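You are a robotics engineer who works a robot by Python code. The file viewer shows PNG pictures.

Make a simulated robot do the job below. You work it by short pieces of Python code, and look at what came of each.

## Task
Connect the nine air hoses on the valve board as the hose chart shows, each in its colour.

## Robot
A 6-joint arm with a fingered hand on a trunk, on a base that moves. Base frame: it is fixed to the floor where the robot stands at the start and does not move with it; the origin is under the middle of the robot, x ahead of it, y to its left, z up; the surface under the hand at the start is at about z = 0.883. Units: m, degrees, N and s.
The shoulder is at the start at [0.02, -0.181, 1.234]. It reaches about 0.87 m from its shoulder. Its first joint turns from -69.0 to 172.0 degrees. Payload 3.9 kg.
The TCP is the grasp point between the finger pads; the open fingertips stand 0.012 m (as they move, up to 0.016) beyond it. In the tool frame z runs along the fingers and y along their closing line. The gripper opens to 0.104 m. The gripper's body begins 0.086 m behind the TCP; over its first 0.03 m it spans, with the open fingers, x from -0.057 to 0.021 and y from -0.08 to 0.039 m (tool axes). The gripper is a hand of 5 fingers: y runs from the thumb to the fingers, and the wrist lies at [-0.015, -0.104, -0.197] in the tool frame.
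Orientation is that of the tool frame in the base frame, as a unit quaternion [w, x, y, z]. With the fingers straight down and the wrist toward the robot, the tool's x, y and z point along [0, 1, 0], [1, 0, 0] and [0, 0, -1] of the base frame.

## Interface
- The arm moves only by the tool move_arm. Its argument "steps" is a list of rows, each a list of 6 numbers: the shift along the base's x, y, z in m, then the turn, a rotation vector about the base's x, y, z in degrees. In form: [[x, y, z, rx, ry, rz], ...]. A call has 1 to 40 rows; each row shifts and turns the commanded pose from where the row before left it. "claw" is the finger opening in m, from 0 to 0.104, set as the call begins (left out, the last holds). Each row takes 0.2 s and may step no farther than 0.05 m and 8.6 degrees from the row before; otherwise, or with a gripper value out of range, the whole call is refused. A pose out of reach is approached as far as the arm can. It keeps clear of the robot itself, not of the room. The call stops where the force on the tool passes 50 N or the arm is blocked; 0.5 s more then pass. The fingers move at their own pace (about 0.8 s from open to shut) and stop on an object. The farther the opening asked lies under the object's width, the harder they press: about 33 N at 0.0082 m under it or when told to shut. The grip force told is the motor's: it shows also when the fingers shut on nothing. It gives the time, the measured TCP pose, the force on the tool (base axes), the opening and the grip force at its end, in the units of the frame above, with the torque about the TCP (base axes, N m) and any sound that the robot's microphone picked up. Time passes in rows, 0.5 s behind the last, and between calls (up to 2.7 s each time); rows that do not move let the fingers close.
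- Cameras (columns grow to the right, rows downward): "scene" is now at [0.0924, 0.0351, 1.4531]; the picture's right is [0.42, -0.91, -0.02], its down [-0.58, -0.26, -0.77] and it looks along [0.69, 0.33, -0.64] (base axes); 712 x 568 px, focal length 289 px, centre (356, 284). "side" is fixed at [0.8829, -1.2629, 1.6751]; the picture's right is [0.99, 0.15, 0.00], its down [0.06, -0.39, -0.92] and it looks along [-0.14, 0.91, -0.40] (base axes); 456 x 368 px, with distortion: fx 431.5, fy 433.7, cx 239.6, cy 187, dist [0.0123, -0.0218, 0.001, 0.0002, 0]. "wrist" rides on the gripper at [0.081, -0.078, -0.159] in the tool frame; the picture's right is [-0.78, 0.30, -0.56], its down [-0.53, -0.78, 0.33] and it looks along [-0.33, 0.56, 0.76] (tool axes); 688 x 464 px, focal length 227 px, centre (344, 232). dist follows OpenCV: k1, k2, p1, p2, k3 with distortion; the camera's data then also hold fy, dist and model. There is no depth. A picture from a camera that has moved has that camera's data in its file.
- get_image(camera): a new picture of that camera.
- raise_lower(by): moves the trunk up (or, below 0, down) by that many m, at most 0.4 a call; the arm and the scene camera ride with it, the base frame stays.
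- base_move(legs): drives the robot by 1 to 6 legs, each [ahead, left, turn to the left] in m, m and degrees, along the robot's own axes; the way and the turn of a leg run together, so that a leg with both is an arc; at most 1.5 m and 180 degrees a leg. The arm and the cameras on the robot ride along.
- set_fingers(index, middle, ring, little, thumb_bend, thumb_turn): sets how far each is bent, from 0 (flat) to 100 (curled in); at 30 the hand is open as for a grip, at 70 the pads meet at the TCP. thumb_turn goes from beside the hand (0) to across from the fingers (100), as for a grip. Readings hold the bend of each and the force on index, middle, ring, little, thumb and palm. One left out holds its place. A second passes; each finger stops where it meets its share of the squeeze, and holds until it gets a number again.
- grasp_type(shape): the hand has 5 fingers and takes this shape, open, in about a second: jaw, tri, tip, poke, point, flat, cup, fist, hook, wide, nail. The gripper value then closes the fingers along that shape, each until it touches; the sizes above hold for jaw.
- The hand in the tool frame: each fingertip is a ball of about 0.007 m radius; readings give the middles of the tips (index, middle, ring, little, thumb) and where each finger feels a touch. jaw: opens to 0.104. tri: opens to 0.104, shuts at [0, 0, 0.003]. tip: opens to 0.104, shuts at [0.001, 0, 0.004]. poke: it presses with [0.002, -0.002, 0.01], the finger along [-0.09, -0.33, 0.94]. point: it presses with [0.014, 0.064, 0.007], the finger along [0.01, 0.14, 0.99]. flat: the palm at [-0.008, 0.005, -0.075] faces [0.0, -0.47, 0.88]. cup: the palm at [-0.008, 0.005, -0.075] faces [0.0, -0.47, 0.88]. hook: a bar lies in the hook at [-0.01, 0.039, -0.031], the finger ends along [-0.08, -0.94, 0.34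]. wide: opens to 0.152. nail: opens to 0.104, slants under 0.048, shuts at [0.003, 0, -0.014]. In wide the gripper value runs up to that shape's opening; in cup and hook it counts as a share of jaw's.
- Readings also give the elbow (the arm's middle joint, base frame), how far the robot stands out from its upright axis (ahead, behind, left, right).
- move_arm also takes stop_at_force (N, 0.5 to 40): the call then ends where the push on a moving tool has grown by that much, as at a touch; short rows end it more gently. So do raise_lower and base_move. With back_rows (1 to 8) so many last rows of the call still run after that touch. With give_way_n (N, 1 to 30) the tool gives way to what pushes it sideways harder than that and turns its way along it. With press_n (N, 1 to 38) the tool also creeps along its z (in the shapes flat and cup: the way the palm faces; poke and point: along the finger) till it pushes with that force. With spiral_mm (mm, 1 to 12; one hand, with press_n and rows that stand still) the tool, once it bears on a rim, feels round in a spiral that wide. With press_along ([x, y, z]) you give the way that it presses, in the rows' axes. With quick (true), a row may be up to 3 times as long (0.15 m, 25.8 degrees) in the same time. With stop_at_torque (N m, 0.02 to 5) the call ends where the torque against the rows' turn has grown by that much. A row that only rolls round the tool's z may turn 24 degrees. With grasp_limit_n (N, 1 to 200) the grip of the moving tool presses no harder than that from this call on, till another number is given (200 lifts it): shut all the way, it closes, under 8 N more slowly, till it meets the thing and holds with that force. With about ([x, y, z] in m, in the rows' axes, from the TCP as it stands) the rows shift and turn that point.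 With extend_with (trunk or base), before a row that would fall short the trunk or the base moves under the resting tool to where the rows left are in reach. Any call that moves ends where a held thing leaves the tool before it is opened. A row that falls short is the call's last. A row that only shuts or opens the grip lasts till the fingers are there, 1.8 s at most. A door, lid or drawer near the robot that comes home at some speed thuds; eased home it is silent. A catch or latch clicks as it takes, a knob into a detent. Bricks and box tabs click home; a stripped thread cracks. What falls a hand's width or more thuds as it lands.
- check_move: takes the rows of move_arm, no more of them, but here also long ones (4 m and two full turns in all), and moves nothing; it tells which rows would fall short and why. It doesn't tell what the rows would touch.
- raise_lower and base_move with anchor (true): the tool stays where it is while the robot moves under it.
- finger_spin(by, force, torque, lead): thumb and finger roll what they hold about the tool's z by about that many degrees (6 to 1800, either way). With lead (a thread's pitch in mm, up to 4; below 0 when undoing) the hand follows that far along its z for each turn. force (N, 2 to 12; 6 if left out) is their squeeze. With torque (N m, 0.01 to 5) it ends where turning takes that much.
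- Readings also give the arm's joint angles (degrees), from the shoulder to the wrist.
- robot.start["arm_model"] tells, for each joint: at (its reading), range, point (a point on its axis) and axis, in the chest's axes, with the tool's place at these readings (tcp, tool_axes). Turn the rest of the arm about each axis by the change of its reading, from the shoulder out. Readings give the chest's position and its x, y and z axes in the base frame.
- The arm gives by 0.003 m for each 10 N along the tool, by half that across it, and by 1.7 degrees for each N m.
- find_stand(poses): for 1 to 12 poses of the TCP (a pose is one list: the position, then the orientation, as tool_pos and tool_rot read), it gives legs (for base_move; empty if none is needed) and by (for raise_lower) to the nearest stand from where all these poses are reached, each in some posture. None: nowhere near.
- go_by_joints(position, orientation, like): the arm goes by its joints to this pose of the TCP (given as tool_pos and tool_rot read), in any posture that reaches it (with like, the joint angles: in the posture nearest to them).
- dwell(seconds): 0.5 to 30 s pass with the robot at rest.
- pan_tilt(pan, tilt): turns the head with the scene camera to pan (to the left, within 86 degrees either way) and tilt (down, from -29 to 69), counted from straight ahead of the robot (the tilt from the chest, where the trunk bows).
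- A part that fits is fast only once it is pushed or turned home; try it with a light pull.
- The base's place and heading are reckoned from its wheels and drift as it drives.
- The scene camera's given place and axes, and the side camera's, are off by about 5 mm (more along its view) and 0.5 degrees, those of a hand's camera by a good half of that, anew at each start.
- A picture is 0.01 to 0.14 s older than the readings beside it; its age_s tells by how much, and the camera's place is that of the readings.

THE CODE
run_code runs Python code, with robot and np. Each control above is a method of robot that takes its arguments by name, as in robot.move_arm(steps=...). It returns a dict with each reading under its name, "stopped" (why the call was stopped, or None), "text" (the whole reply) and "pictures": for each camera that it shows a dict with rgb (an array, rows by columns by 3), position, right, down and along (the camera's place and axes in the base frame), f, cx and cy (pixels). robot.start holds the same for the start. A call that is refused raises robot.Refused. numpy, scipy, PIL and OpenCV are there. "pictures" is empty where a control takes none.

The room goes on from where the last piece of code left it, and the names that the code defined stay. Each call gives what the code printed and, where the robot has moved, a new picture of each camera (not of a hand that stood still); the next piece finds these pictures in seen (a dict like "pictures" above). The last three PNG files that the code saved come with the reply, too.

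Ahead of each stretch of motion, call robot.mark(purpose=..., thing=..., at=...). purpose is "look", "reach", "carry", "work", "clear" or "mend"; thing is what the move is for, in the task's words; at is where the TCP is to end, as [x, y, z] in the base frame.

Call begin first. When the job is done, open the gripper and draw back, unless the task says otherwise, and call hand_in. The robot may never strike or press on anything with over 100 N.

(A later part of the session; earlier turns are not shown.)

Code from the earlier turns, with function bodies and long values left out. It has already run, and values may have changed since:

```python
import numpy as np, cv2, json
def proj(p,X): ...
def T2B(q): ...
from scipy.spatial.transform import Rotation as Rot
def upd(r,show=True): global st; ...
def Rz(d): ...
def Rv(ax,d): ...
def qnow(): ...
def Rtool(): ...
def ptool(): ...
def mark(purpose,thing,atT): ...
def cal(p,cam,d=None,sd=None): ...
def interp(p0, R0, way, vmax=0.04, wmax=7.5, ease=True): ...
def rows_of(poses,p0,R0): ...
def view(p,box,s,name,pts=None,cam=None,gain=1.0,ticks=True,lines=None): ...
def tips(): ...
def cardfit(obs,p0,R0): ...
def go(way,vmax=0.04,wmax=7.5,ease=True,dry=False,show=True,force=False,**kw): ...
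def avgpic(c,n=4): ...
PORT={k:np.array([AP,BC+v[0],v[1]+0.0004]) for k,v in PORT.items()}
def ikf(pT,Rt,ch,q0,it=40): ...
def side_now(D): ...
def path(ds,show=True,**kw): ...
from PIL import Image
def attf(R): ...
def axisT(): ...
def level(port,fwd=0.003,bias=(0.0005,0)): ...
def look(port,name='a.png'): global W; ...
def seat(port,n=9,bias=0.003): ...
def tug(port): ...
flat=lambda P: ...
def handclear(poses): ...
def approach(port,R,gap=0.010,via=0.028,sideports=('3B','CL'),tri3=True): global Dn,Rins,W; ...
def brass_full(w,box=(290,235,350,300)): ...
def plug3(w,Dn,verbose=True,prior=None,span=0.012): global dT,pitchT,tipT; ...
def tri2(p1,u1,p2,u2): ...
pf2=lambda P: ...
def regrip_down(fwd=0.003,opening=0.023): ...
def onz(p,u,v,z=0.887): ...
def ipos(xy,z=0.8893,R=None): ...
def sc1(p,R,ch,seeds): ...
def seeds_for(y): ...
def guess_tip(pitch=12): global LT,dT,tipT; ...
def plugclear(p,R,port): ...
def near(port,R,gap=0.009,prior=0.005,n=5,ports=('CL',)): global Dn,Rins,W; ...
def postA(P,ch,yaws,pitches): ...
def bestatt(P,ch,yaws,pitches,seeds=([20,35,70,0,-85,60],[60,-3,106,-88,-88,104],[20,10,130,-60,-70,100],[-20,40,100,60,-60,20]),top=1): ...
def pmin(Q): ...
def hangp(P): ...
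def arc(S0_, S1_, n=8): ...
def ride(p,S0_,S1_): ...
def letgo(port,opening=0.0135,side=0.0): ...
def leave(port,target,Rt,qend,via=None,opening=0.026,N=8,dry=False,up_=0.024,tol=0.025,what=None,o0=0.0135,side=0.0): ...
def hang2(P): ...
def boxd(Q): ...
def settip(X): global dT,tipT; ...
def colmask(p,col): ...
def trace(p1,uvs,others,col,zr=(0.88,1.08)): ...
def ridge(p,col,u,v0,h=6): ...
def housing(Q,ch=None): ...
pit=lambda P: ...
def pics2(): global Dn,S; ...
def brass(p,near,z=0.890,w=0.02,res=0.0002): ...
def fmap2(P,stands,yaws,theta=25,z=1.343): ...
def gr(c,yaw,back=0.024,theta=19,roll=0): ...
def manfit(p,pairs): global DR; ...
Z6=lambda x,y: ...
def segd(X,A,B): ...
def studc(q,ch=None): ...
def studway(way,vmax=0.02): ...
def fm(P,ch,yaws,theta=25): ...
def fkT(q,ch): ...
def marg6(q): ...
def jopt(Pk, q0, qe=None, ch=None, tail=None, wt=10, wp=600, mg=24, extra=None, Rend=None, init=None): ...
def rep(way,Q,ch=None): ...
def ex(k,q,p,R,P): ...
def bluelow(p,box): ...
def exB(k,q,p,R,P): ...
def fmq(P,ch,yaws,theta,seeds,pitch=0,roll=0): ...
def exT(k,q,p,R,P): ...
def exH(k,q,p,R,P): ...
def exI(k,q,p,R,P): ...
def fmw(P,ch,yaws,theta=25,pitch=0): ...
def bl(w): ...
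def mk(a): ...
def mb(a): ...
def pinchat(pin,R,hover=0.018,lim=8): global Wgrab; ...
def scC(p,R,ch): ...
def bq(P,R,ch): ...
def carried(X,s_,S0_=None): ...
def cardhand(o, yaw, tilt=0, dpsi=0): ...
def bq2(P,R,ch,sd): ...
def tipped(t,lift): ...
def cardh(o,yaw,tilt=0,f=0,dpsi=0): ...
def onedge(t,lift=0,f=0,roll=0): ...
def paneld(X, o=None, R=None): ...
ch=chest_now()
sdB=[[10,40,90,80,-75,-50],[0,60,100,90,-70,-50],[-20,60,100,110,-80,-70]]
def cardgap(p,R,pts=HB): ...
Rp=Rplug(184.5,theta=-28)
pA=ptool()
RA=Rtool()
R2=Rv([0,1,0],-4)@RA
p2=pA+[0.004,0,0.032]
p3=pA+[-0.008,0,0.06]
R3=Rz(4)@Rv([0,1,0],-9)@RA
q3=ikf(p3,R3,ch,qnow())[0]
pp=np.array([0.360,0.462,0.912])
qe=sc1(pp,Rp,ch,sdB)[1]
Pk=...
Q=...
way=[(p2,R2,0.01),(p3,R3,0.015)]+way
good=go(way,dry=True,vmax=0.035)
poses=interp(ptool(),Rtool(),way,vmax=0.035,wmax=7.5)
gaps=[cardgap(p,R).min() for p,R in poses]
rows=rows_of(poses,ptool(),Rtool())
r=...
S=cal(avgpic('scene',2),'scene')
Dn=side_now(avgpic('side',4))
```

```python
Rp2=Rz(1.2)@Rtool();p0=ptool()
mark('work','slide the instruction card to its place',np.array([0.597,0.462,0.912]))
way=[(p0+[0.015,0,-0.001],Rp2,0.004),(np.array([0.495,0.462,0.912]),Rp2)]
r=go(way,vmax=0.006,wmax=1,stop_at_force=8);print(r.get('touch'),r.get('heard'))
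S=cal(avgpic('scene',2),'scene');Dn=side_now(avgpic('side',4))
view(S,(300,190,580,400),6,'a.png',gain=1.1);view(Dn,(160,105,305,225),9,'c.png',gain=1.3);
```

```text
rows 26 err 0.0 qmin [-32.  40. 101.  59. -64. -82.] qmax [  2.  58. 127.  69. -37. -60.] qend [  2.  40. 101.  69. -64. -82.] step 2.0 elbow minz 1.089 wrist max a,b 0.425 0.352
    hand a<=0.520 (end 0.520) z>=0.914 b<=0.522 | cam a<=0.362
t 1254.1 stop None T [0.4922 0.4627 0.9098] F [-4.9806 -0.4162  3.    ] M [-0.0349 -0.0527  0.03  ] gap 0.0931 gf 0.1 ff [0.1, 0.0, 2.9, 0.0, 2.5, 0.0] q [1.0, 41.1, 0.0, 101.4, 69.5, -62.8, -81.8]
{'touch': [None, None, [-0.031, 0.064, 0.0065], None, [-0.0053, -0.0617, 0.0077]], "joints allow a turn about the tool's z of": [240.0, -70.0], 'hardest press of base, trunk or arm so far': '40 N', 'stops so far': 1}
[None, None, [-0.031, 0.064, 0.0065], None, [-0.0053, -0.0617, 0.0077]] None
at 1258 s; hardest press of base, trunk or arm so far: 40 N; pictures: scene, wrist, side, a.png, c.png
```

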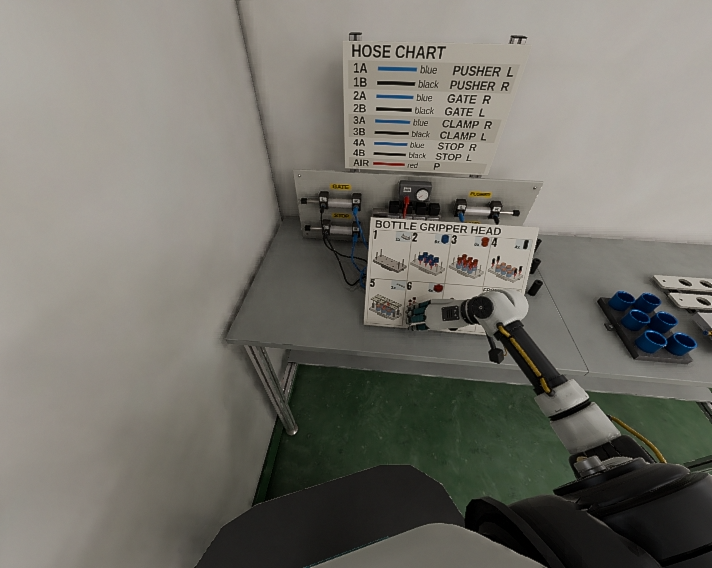

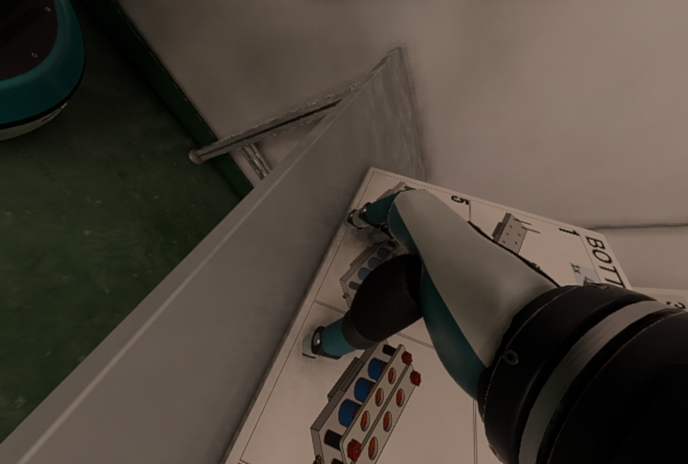

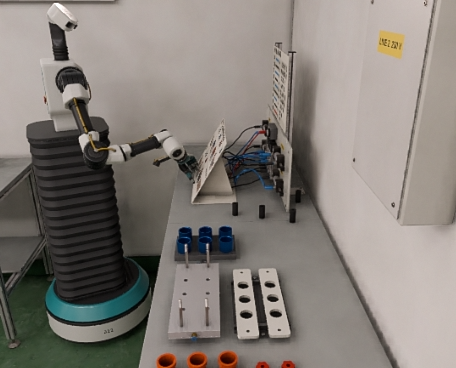

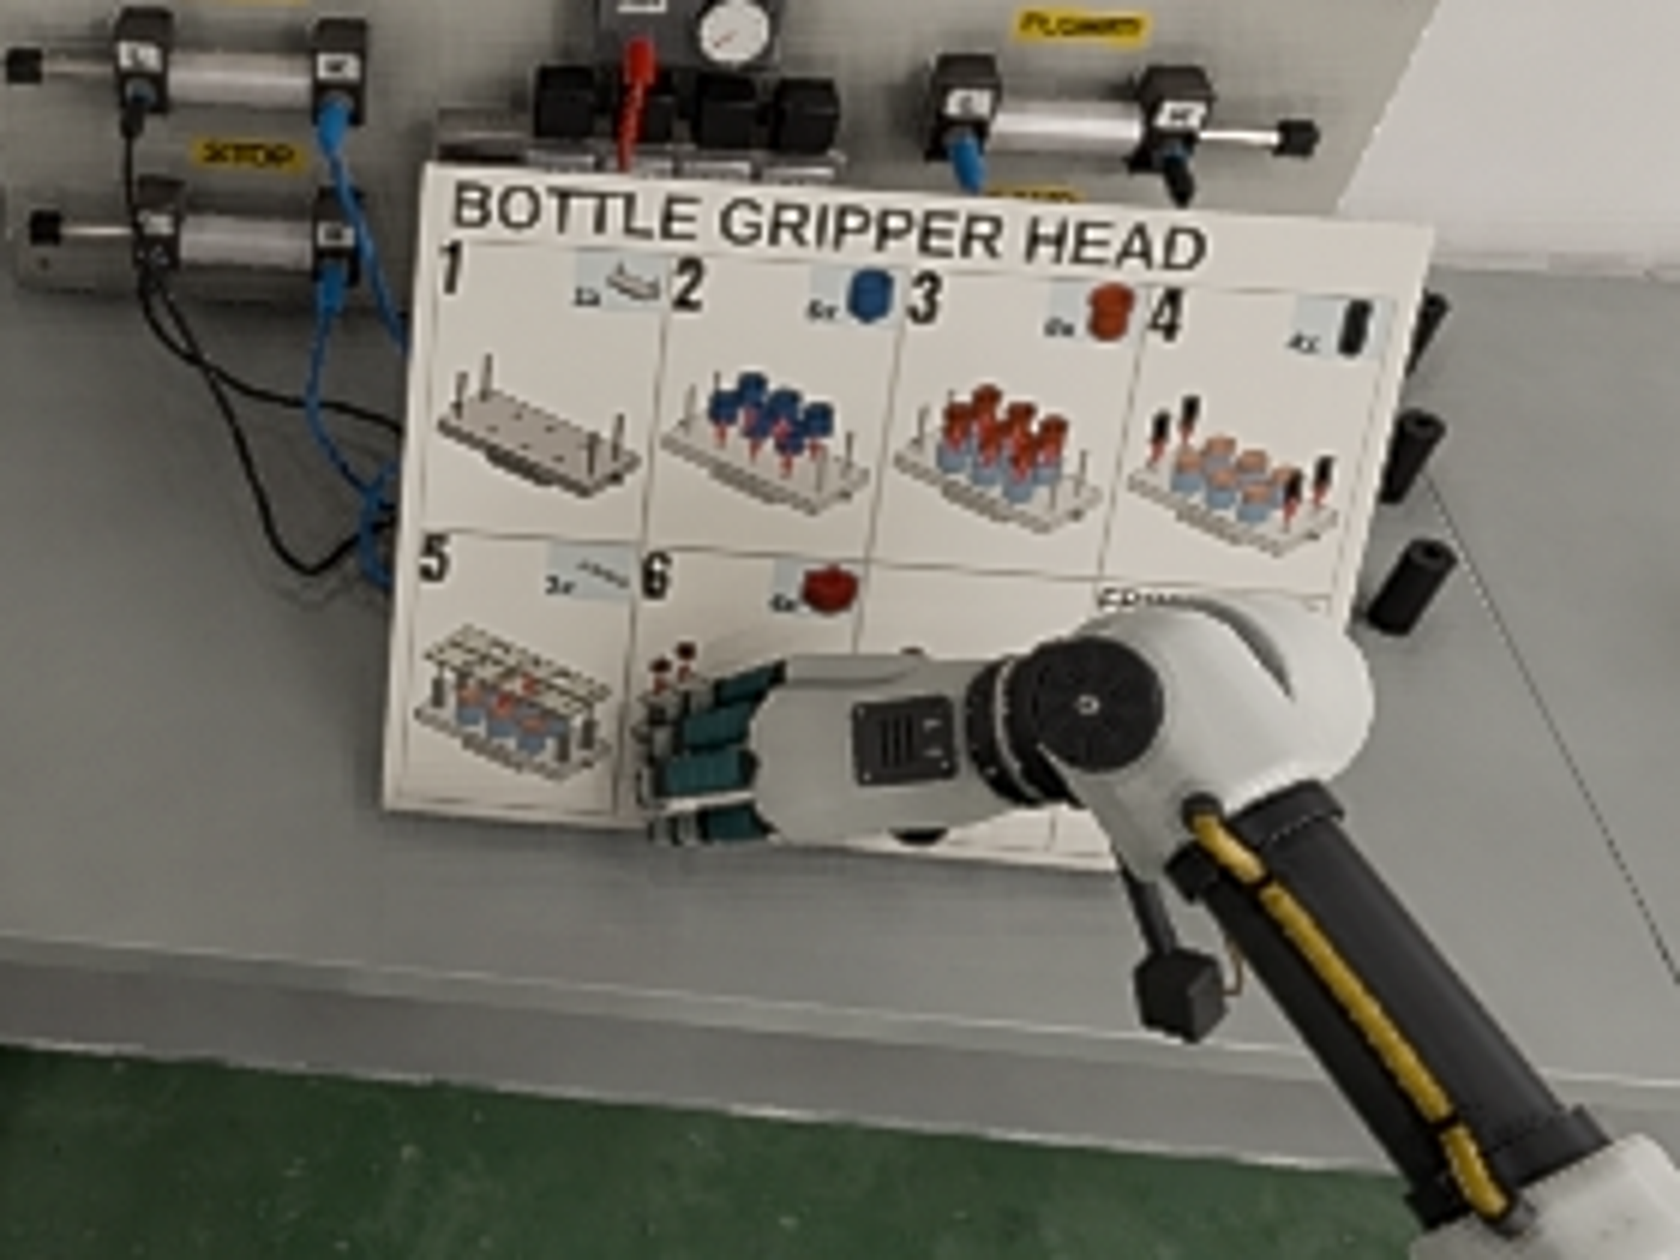

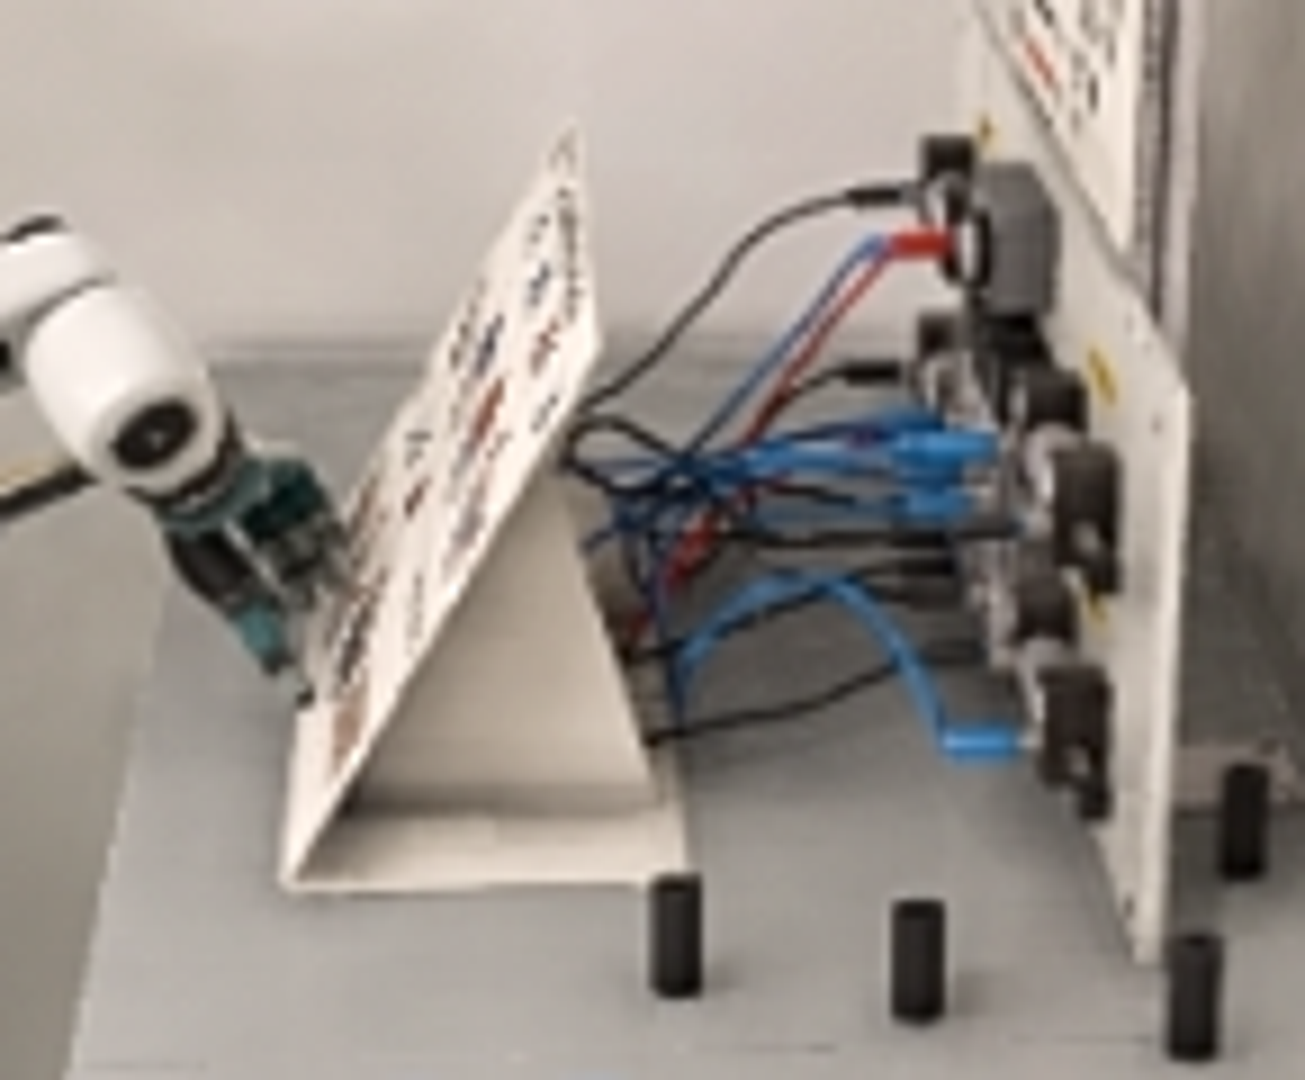

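```python
obs=[(S,'TL',370.3,217),(S,'TR',539.3,228),(S,'BL',363.7,324.7),(Dn,'BR',191.2,203.4),(Dn,'TR',226.8,143.0)]
co,cR=cardfit(obs,[0.49,0.44,0.88],np.eye(3));eul=Rot.from_matrix(cR).as_euler('ZYX',degrees=True);print(co,eul)
d=0.596-co[0];print(d)
n=int(np.ceil(d/0.005))
r=path([[d/n,0,0.0015/n]]*n,stop_at_force=8);print(r.get('touch'),r.get('heard'))
S=cal(avgpic('scene',2),'scene');Dn=side_now(avgpic('side',4))
view(S,(290,160,570,370),6,'a.png',gain=1.1);view(Dn,(170,100,305,220),9,'c.png',gain=1.4);
```

```text
res [ 0.4  0.2 -0.2 -0.7 -0.2 -0.   0.1 -0.1 -0.7  0.7]
[0.4945 0.4401 0.8855] [ 0.2686 -0.2978  0.3603]
0.10148702050442743
t 1264.9 stop None T [0.5934 0.4638 0.9112] F [-7.9629 -0.3361  2.6   ] M [ 0.0159 -0.0561  0.07  ] gap 0.0948 gf 0.0 ff [0.1, 0.1, 4.7, 0.1, 3.9, 0.1] q [25.8, 31.5, 0.0, 72.5, 64.7, -72.6, -96.2]
{'touch': [None, None, [-0.032, 0.0637, 0.0063], None, [-0.0035, -0.0635, 0.0067]], "joints allow a turn about the tool's z of": [250.0, -80.0], 'hardest press of base, trunk or arm so far': '40 N', 'stops so far': 1}
[None, None, [-0.032, 0.0637, 0.0063], None, [-0.0035, -0.0635, 0.0067]] None
at 1269 s; hardest press of base, trunk or arm so far: 40 N; pictures: scene, wrist, side, a.png, c.png
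```

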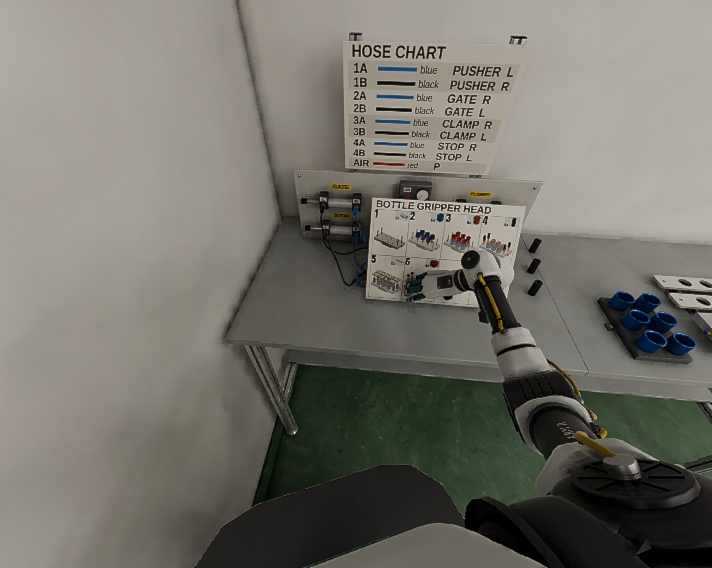

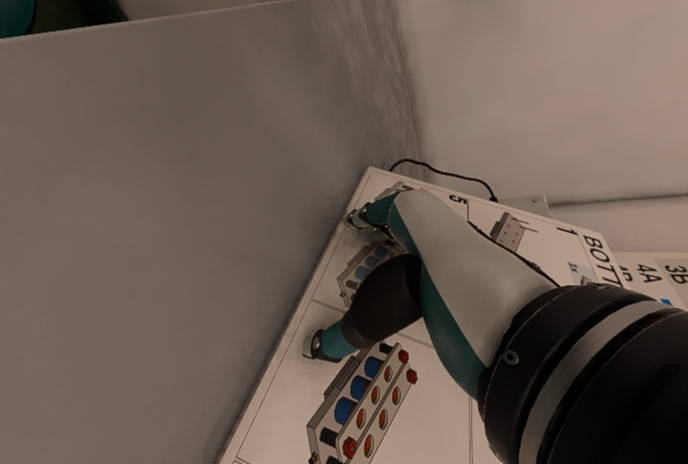

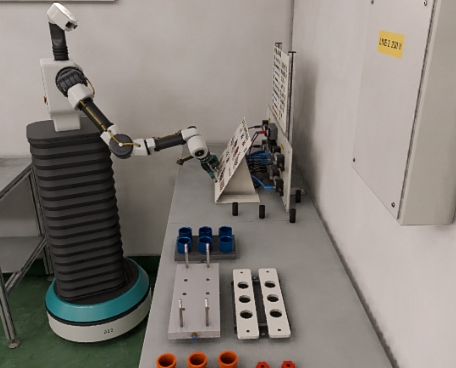

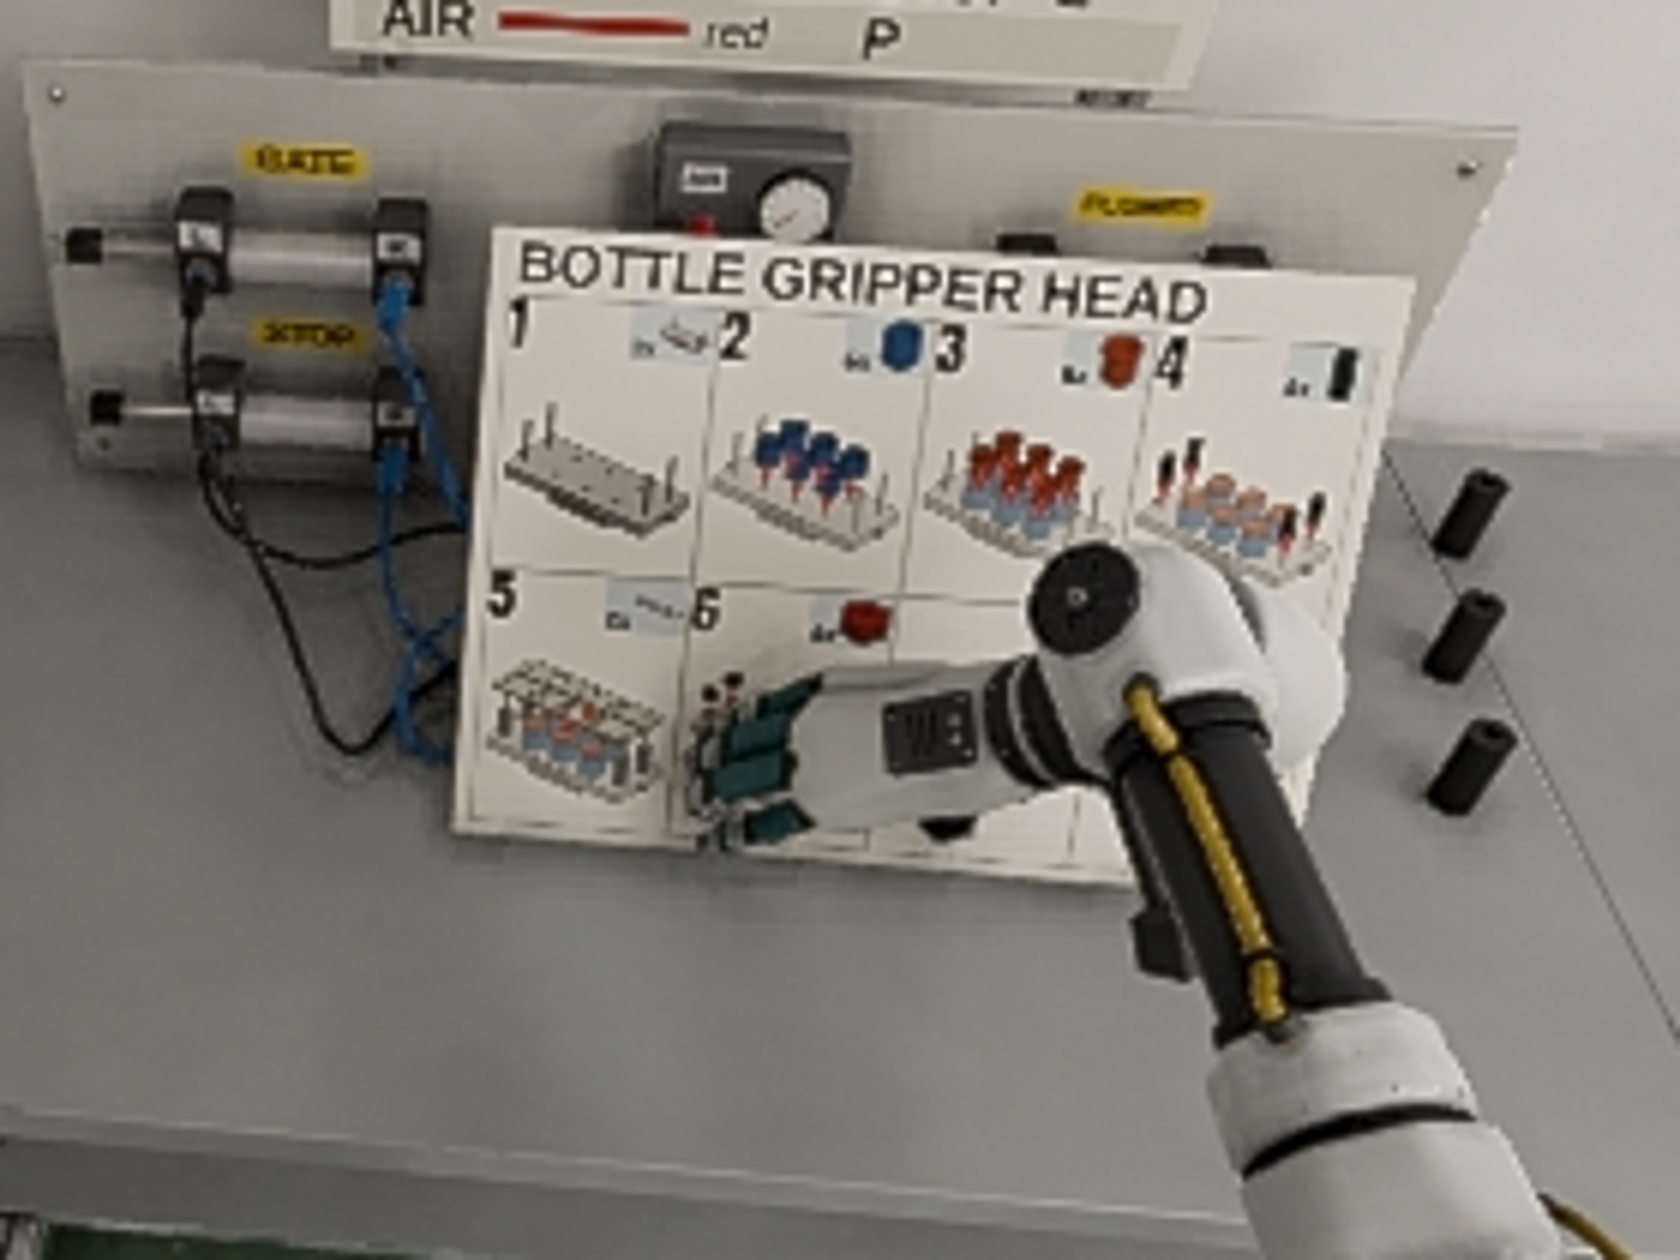

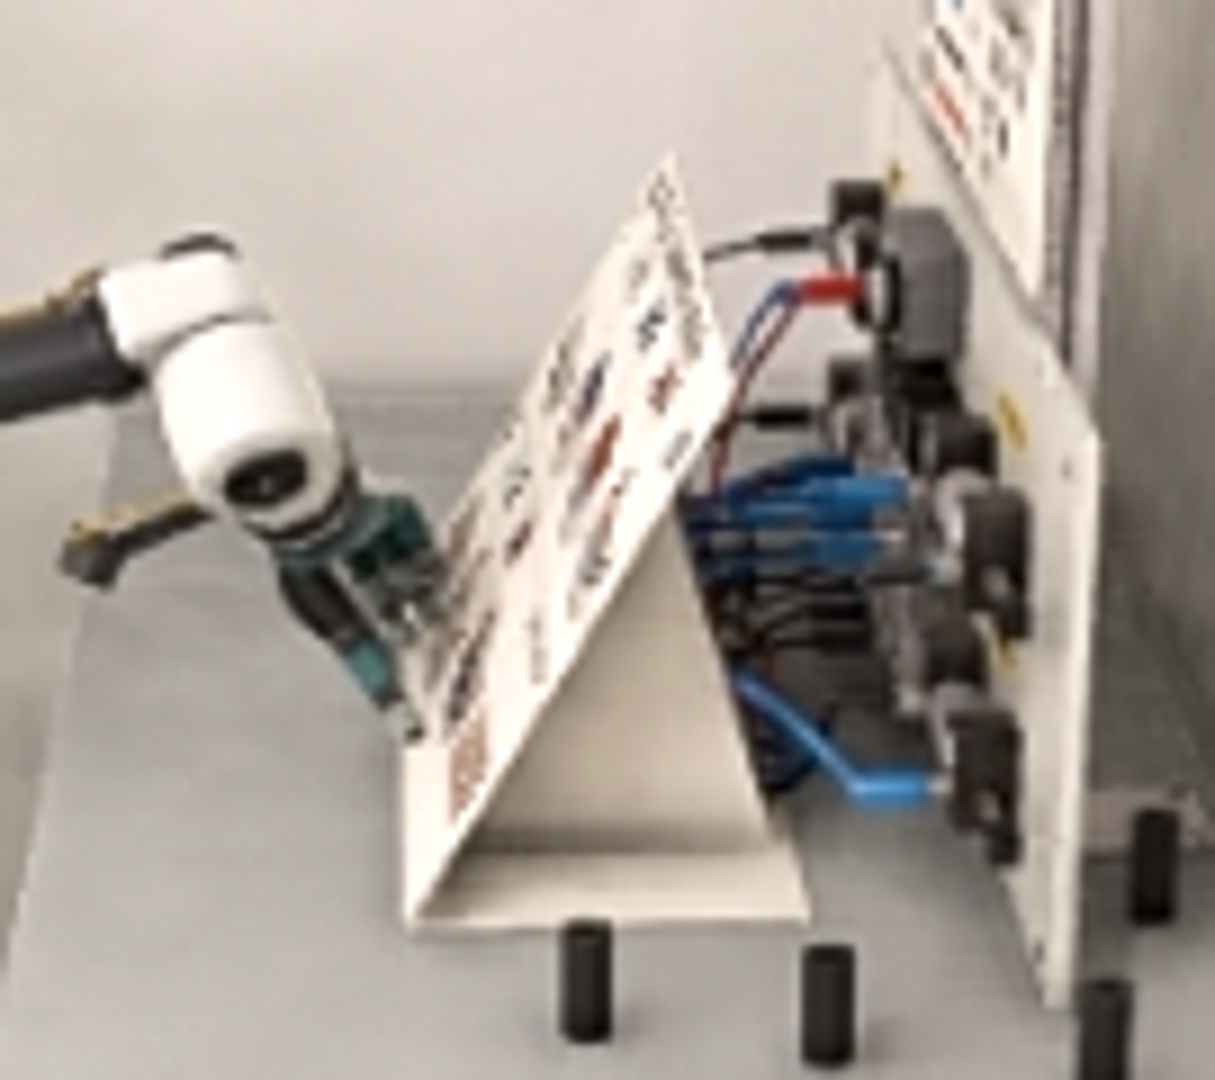

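```python
obs=[(S,'TL',372.3,198),(S,'TR',526,206.5),(S,'BL',365.2,298.8),(Dn,'BR',215.1,202.7),(Dn,'KR',259.8,202.1),(Dn,'TR',251.2,142.5),(Dn,'TL',244.0,115.8)]
co,cR=cardfit(obs,[0.59,0.44,0.88],np.eye(3));eul=Rot.from_matrix(cR).as_euler('ZYX',degrees=True);print(co,eul)
Spush=S;Dpush=Dn
mark('clear','instruction card',ptool()+[-0.02,0,0.004])
r=path([[-0.002,0,0.0003]]*5+[[-0.003,0,0.0005]]*3+[[0,0,0]]*2);print(r.get('touch'),r.get('heard'))
S=cal(avgpic('scene',2),'scene');Dn=side_now(avgpic('side',4))
view(S,(290,160,570,370),6,'a.png',gain=1.1);view(Dn,(170,100,305,220),9,'c.png',gain=1.4);
```

```text
res [ 0.1 -0.2 -0.3 -0.1  0.4 -0.5  0.1 -0.1 -0.5 -0.9 -0.1  0.8 -0.5  0.8]
[0.5958 0.4416 0.8842] [ 0.1191 -0.3339  0.2422]
t 1272.8 stop None T [0.5778 0.4652 0.9137] F [-1.062   0.2867  1.9   ] M [ 0.0572 -0.0569  0.04  ] gap 0.0989 gf 0.1 ff [0.1, 0.1, 1.3, 0.0, 0.1, 0.0] q [20.9, 33.3, 0.0, 79.5, 66.0, -71.7, -92.4]
{'mean force': [-0.75, -0.09, 0.36], 'touch': [None, None, [-0.0311, 0.0643, 0.0061], None, None], "joints allow a turn about the tool's z of": [250.0, -90.0], 'hardest press of base, trunk or arm so far': '40 N', 'stops so far': 1}
[None, None, [-0.0311, 0.0643, 0.0061], None, None] None
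at 1273 s; hardest press of base, trunk or arm so far: 40 N; pictures: scene, wrist, side, a.png, c.png
```

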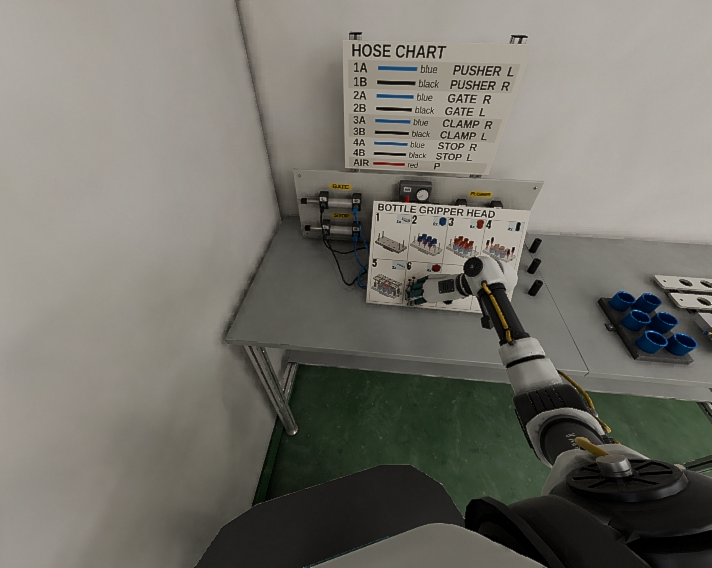

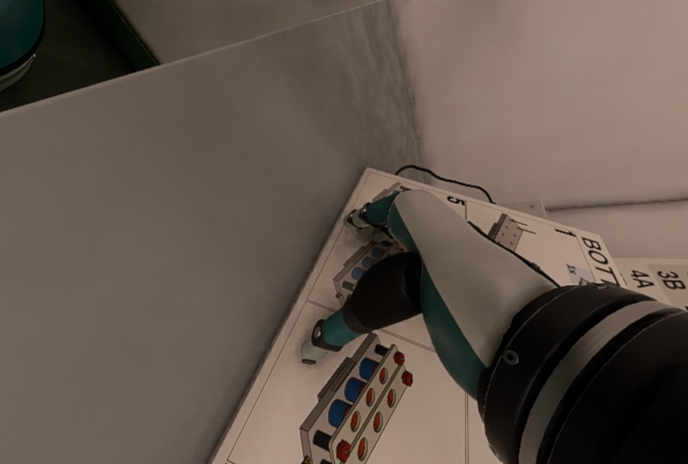

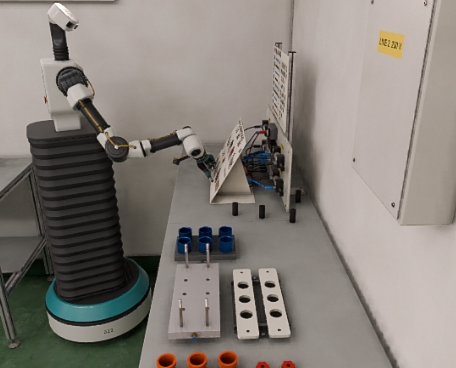

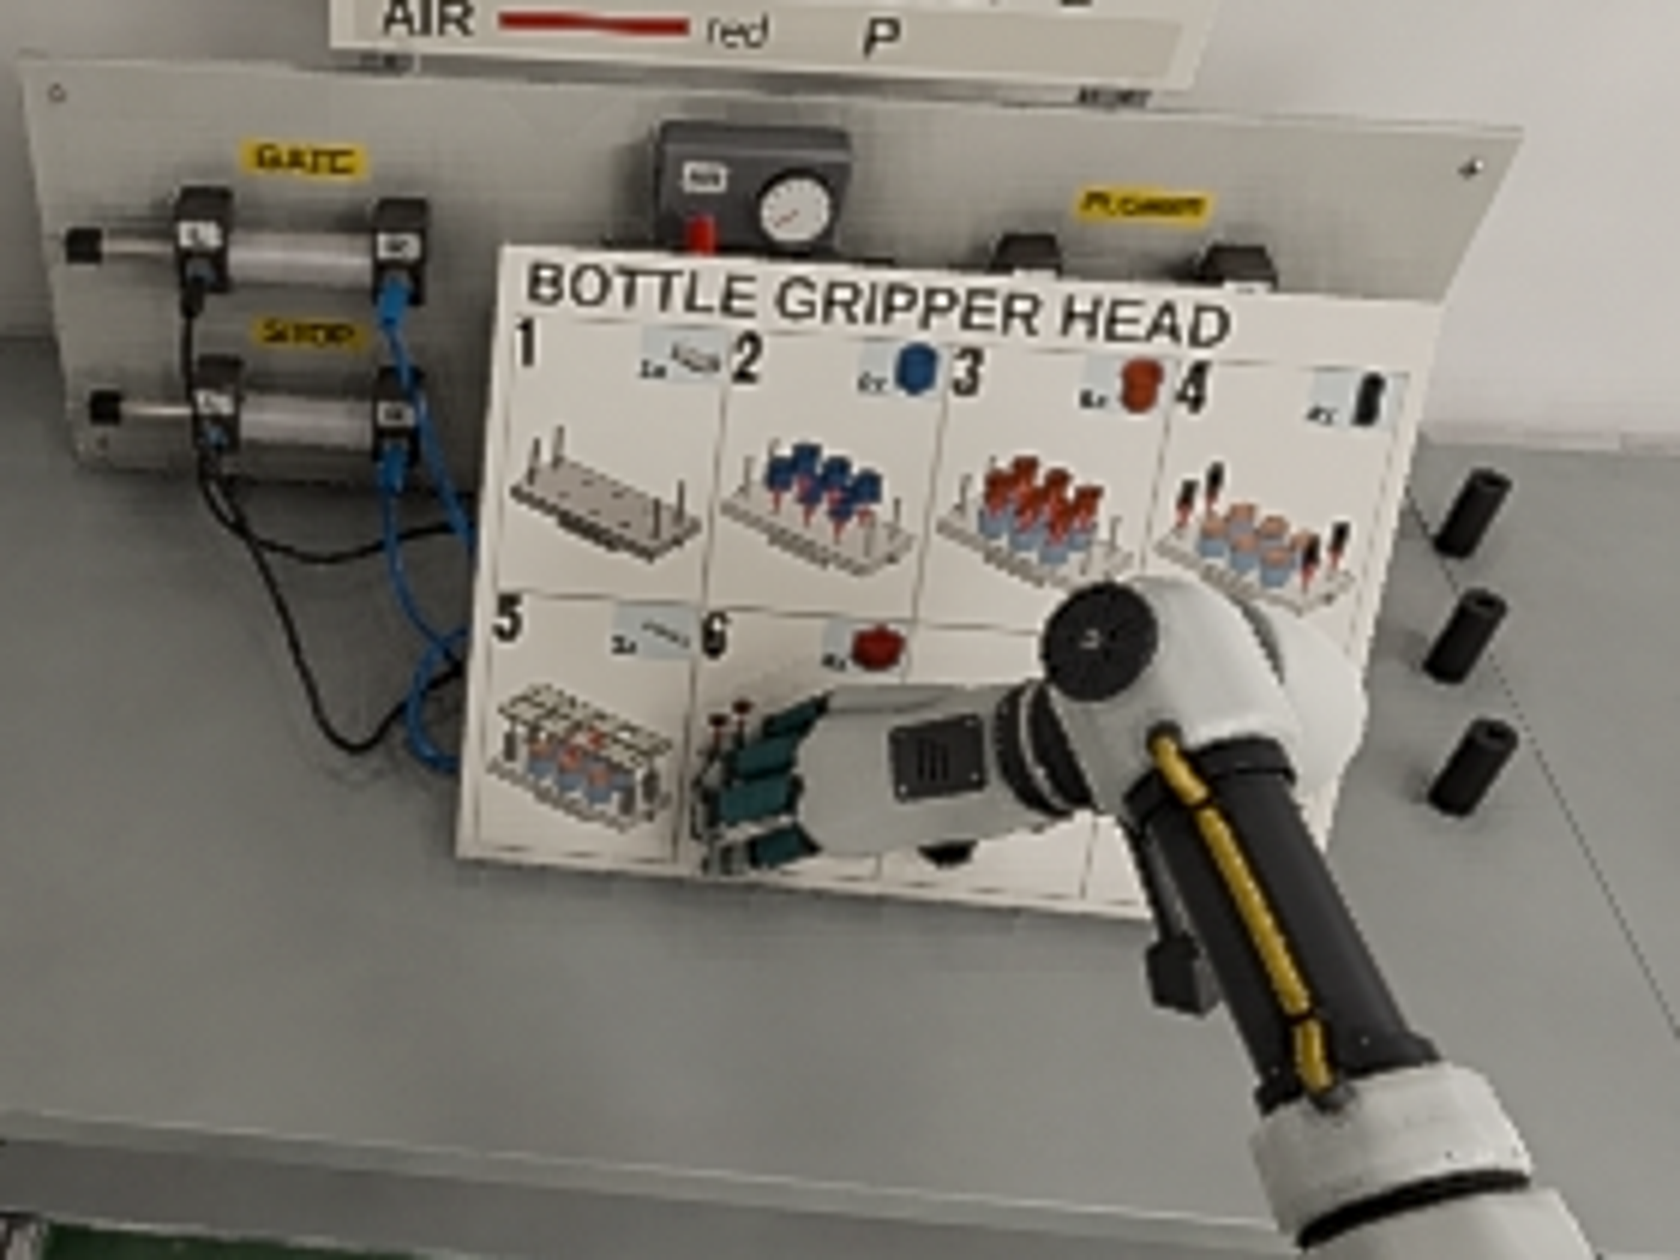

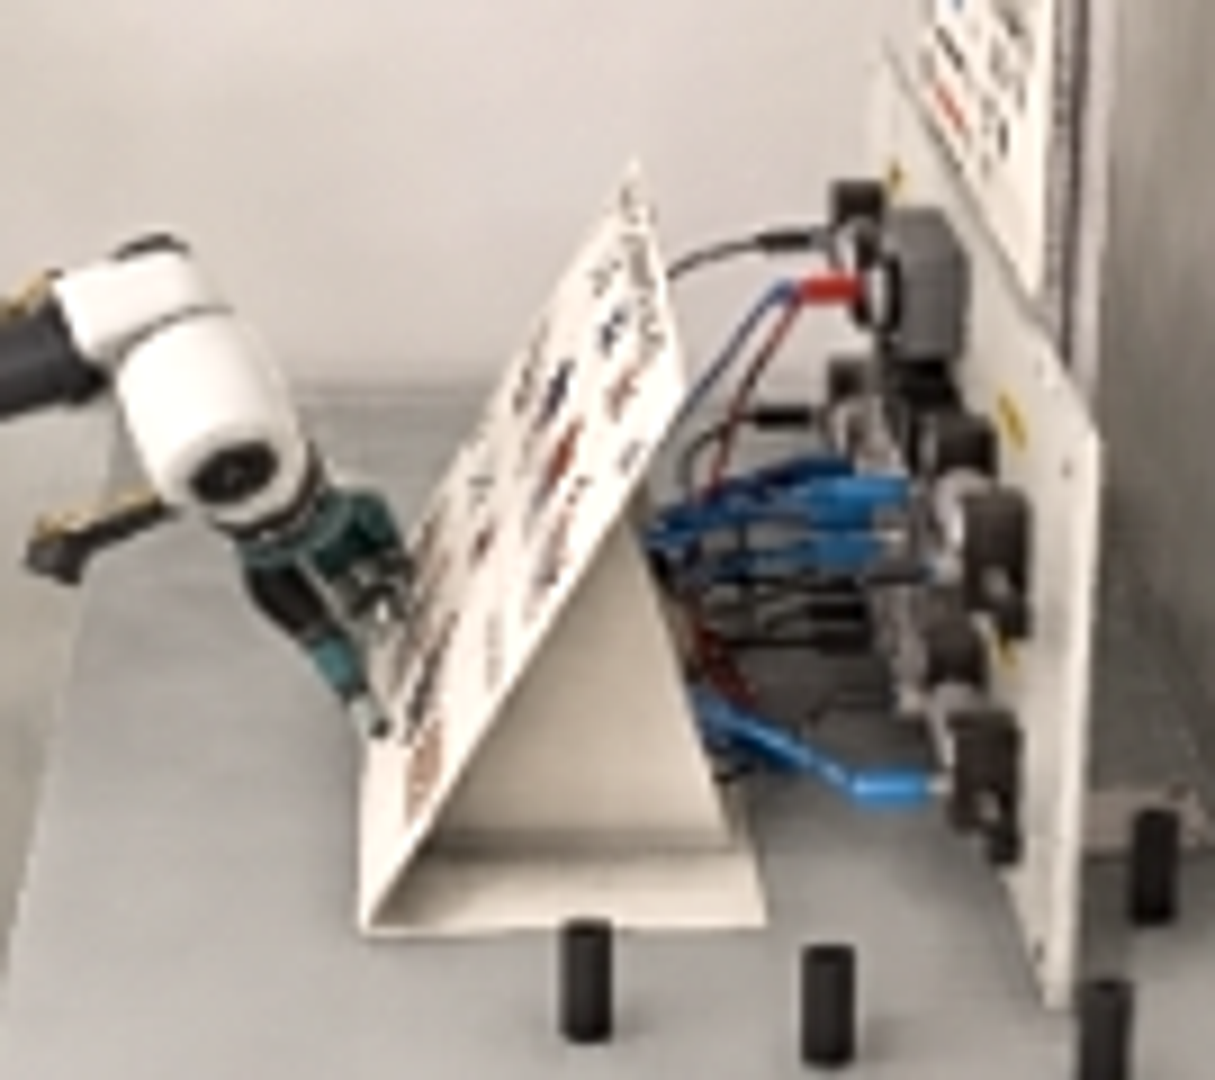

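```python
Dn=side_now(avgpic('side',12))
obs=[(S,'TL',290+500/6,160+246/6),(S,'TR',290+1445/6,160+303/6),(S,'BL',290+456/6,160+857/6),(Dn,'BR',170+360/9-.2,100+934/9-.3),(Dn,'KR',170+767/9-.2,100+923/9-.3),(Dn,'TR',170+689/9-.2,100+390/9-.3),(Dn,'TL',170+633/9-.2,100+150/9-.3)]
co,cR=cardfit(obs,[0.58,0.44,0.88],np.eye(3));eul=Rot.from_matrix(cR).as_euler('ZYX',degrees=True);print(co,eul)
def gam(p,box,s,g=0.55):
    a=(255*(p['rgb']/255.)**g).astype(np.uint8);im=Image.fromarray(a).crop(box);return np.array(im.resize((im.width*s,im.height*s),Image.LANCZOS))
Image.fromarray(np.hstack([gam(Dpush,(235,135,290,200),16),gam(Dn,(235,135,290,200),16)])).save('a.png')
for k in ('CL','CR','PL','PR','SR','GR','P','1A','1B','2A','2B','3A','3B','4A','4B'): print(k,PORT[k].round(3),proj(Dn,T2B(PORT[k]-[0.032,0,0])).round(1))
```

```text
res [ 0.4 -0.1 -0.4 -0.1  0.3 -0.1  0.5 -0.4 -0.4 -0.5 -0.4  0.6 -0.2  0.4]
[0.5767 0.4382 0.8845] [-0.339  -0.4061  0.2511]
CL [0.843 0.365 0.939] [262.4 177.8]
CR [0.842 0.255 0.939] [265.1 187.6]
PL [0.843 0.365 1.049] [262.9 154.6]
PR [0.842 0.255 1.049] [265.7 163.3]
SR [0.844 0.705 0.939] [255.4 153. ]
GR [0.844 0.705 1.049] [255.7 132.5]
P [0.844 0.625 0.964] [256.9 153.5]
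1A [0.844 0.579 0.989] [257.9 151.7]
1B [0.844 0.579 0.939] [257.7 161.4]
2A [0.844 0.535 0.989] [258.8 154.7]
2B [0.844 0.535 0.939] [258.6 164.5]
3A [0.843 0.491 0.989] [259.7 157.8]
3B [0.843 0.491 0.939] [259.5 167.7]
4A [0.843 0.447 0.989] [260.7 161. ]
4B [0.843 0.447 0.939] [260.5 171.1]
at 1273 s; hardest press of base, trunk or arm so far: 40 N; pictures: a.png
```

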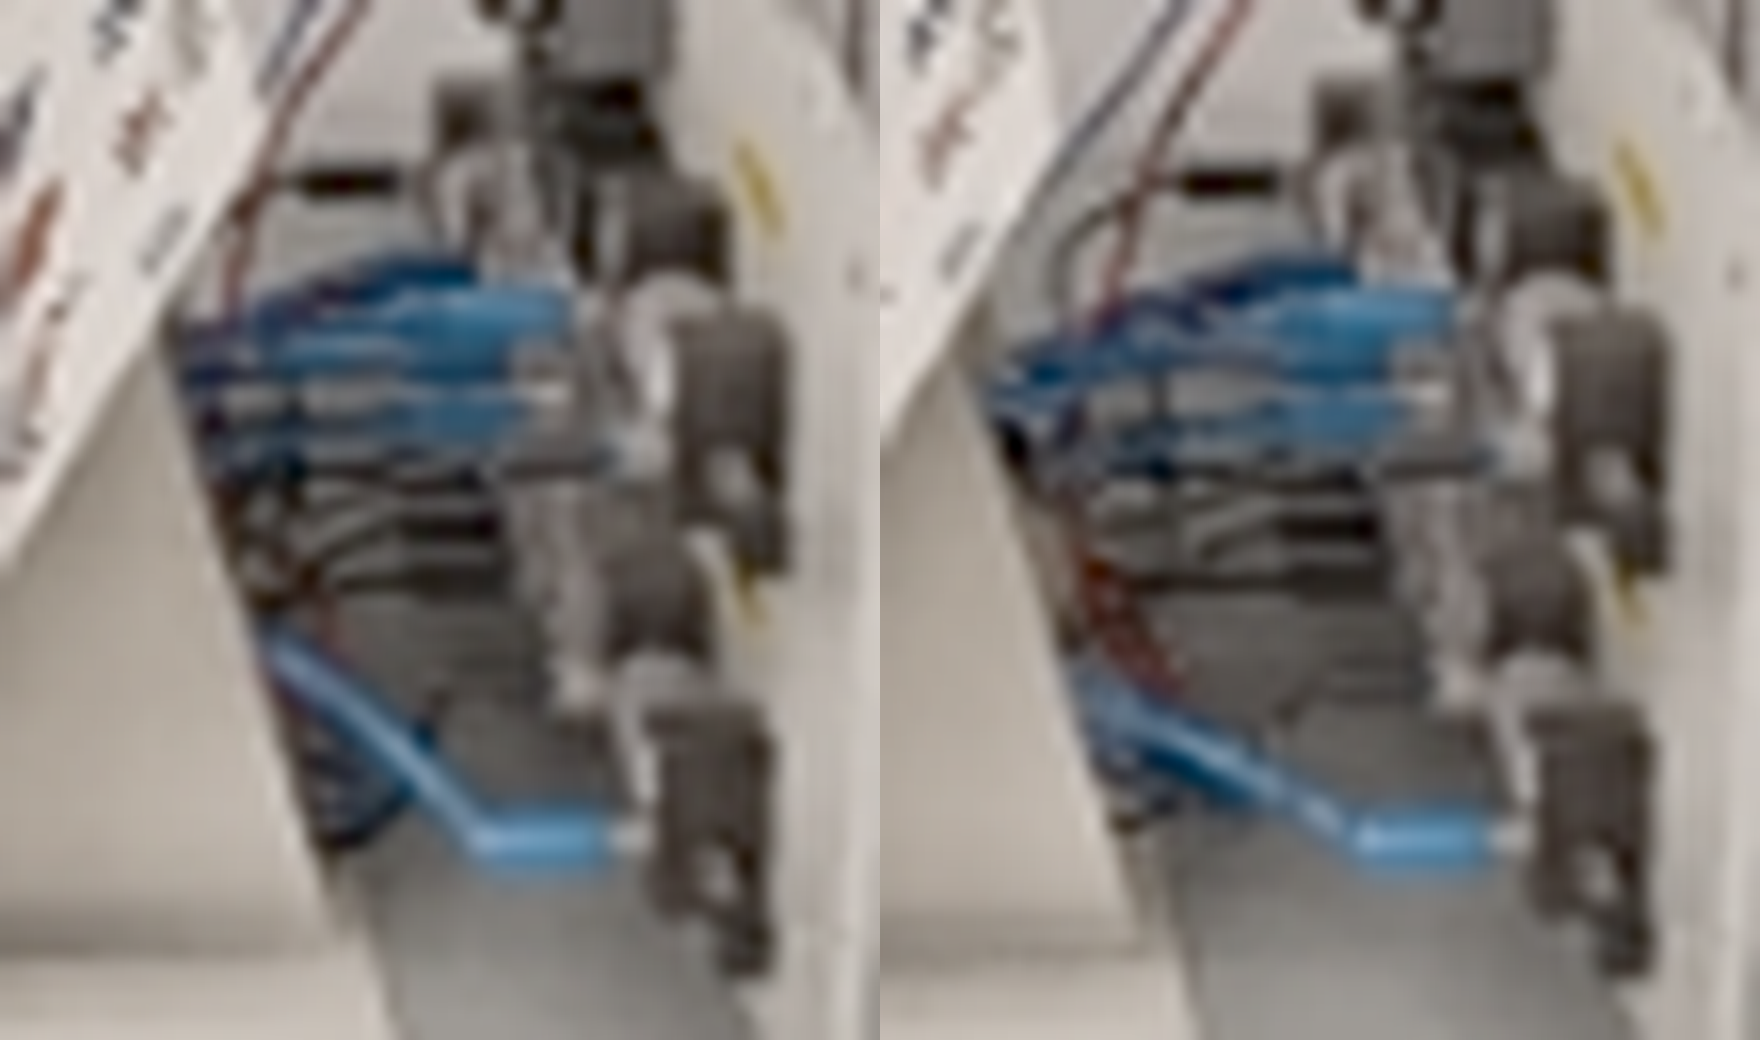

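```python
mark('mend','slide the instruction card to its place',np.array([0.625,0.463,0.912]))
d=0.627-ptool()[0]+0.004;n=int(np.ceil(d/0.005))
r=path([[d/n,0,-0.001/n]]*n+[[0,0,0]]*2,stop_at_force=15);print(r.get('touch'),r.get('heard'))
S=cal(avgpic('scene',2),'scene');Dn=side_now(avgpic('side',6))
view(S,(290,160,570,370),6,'a.png',gain=1.1);Image.fromarray(gam(Dn,(200,105,300,215),10)).save('c.png')
```

```text
t 1276.0 stop None T [0.6243 0.4632 0.9174] F [-12.4318  -1.9262   6.4   ] M [-0.0811 -0.1853  0.31  ] gap 0.103 gf 0.1 ff [0.0, 0.1, 8.6, 0.0, 5.7, 0.0] q [35.4, 29.4, 0.0, 59.1, 62.9, -73.7, -103.2]
{'mean force': [-11.56, -4.97, 5.78], 'touch': [None, None, [-0.0296, 0.065, 0.0058], None, [-0.0076, -0.0673, 0.0052]], "joints allow a turn about the tool's z of": [240.0, -30.0], 'hardest press of base, trunk or arm so far': '40 N', 'stops so far': 1}
[None, None, [-0.0296, 0.065, 0.0058], None, [-0.0076, -0.0673, 0.0052]] None
at 1276 s; hardest press of base, trunk or arm so far: 40 N; pictures: scene, wrist, side, a.png, c.png
```

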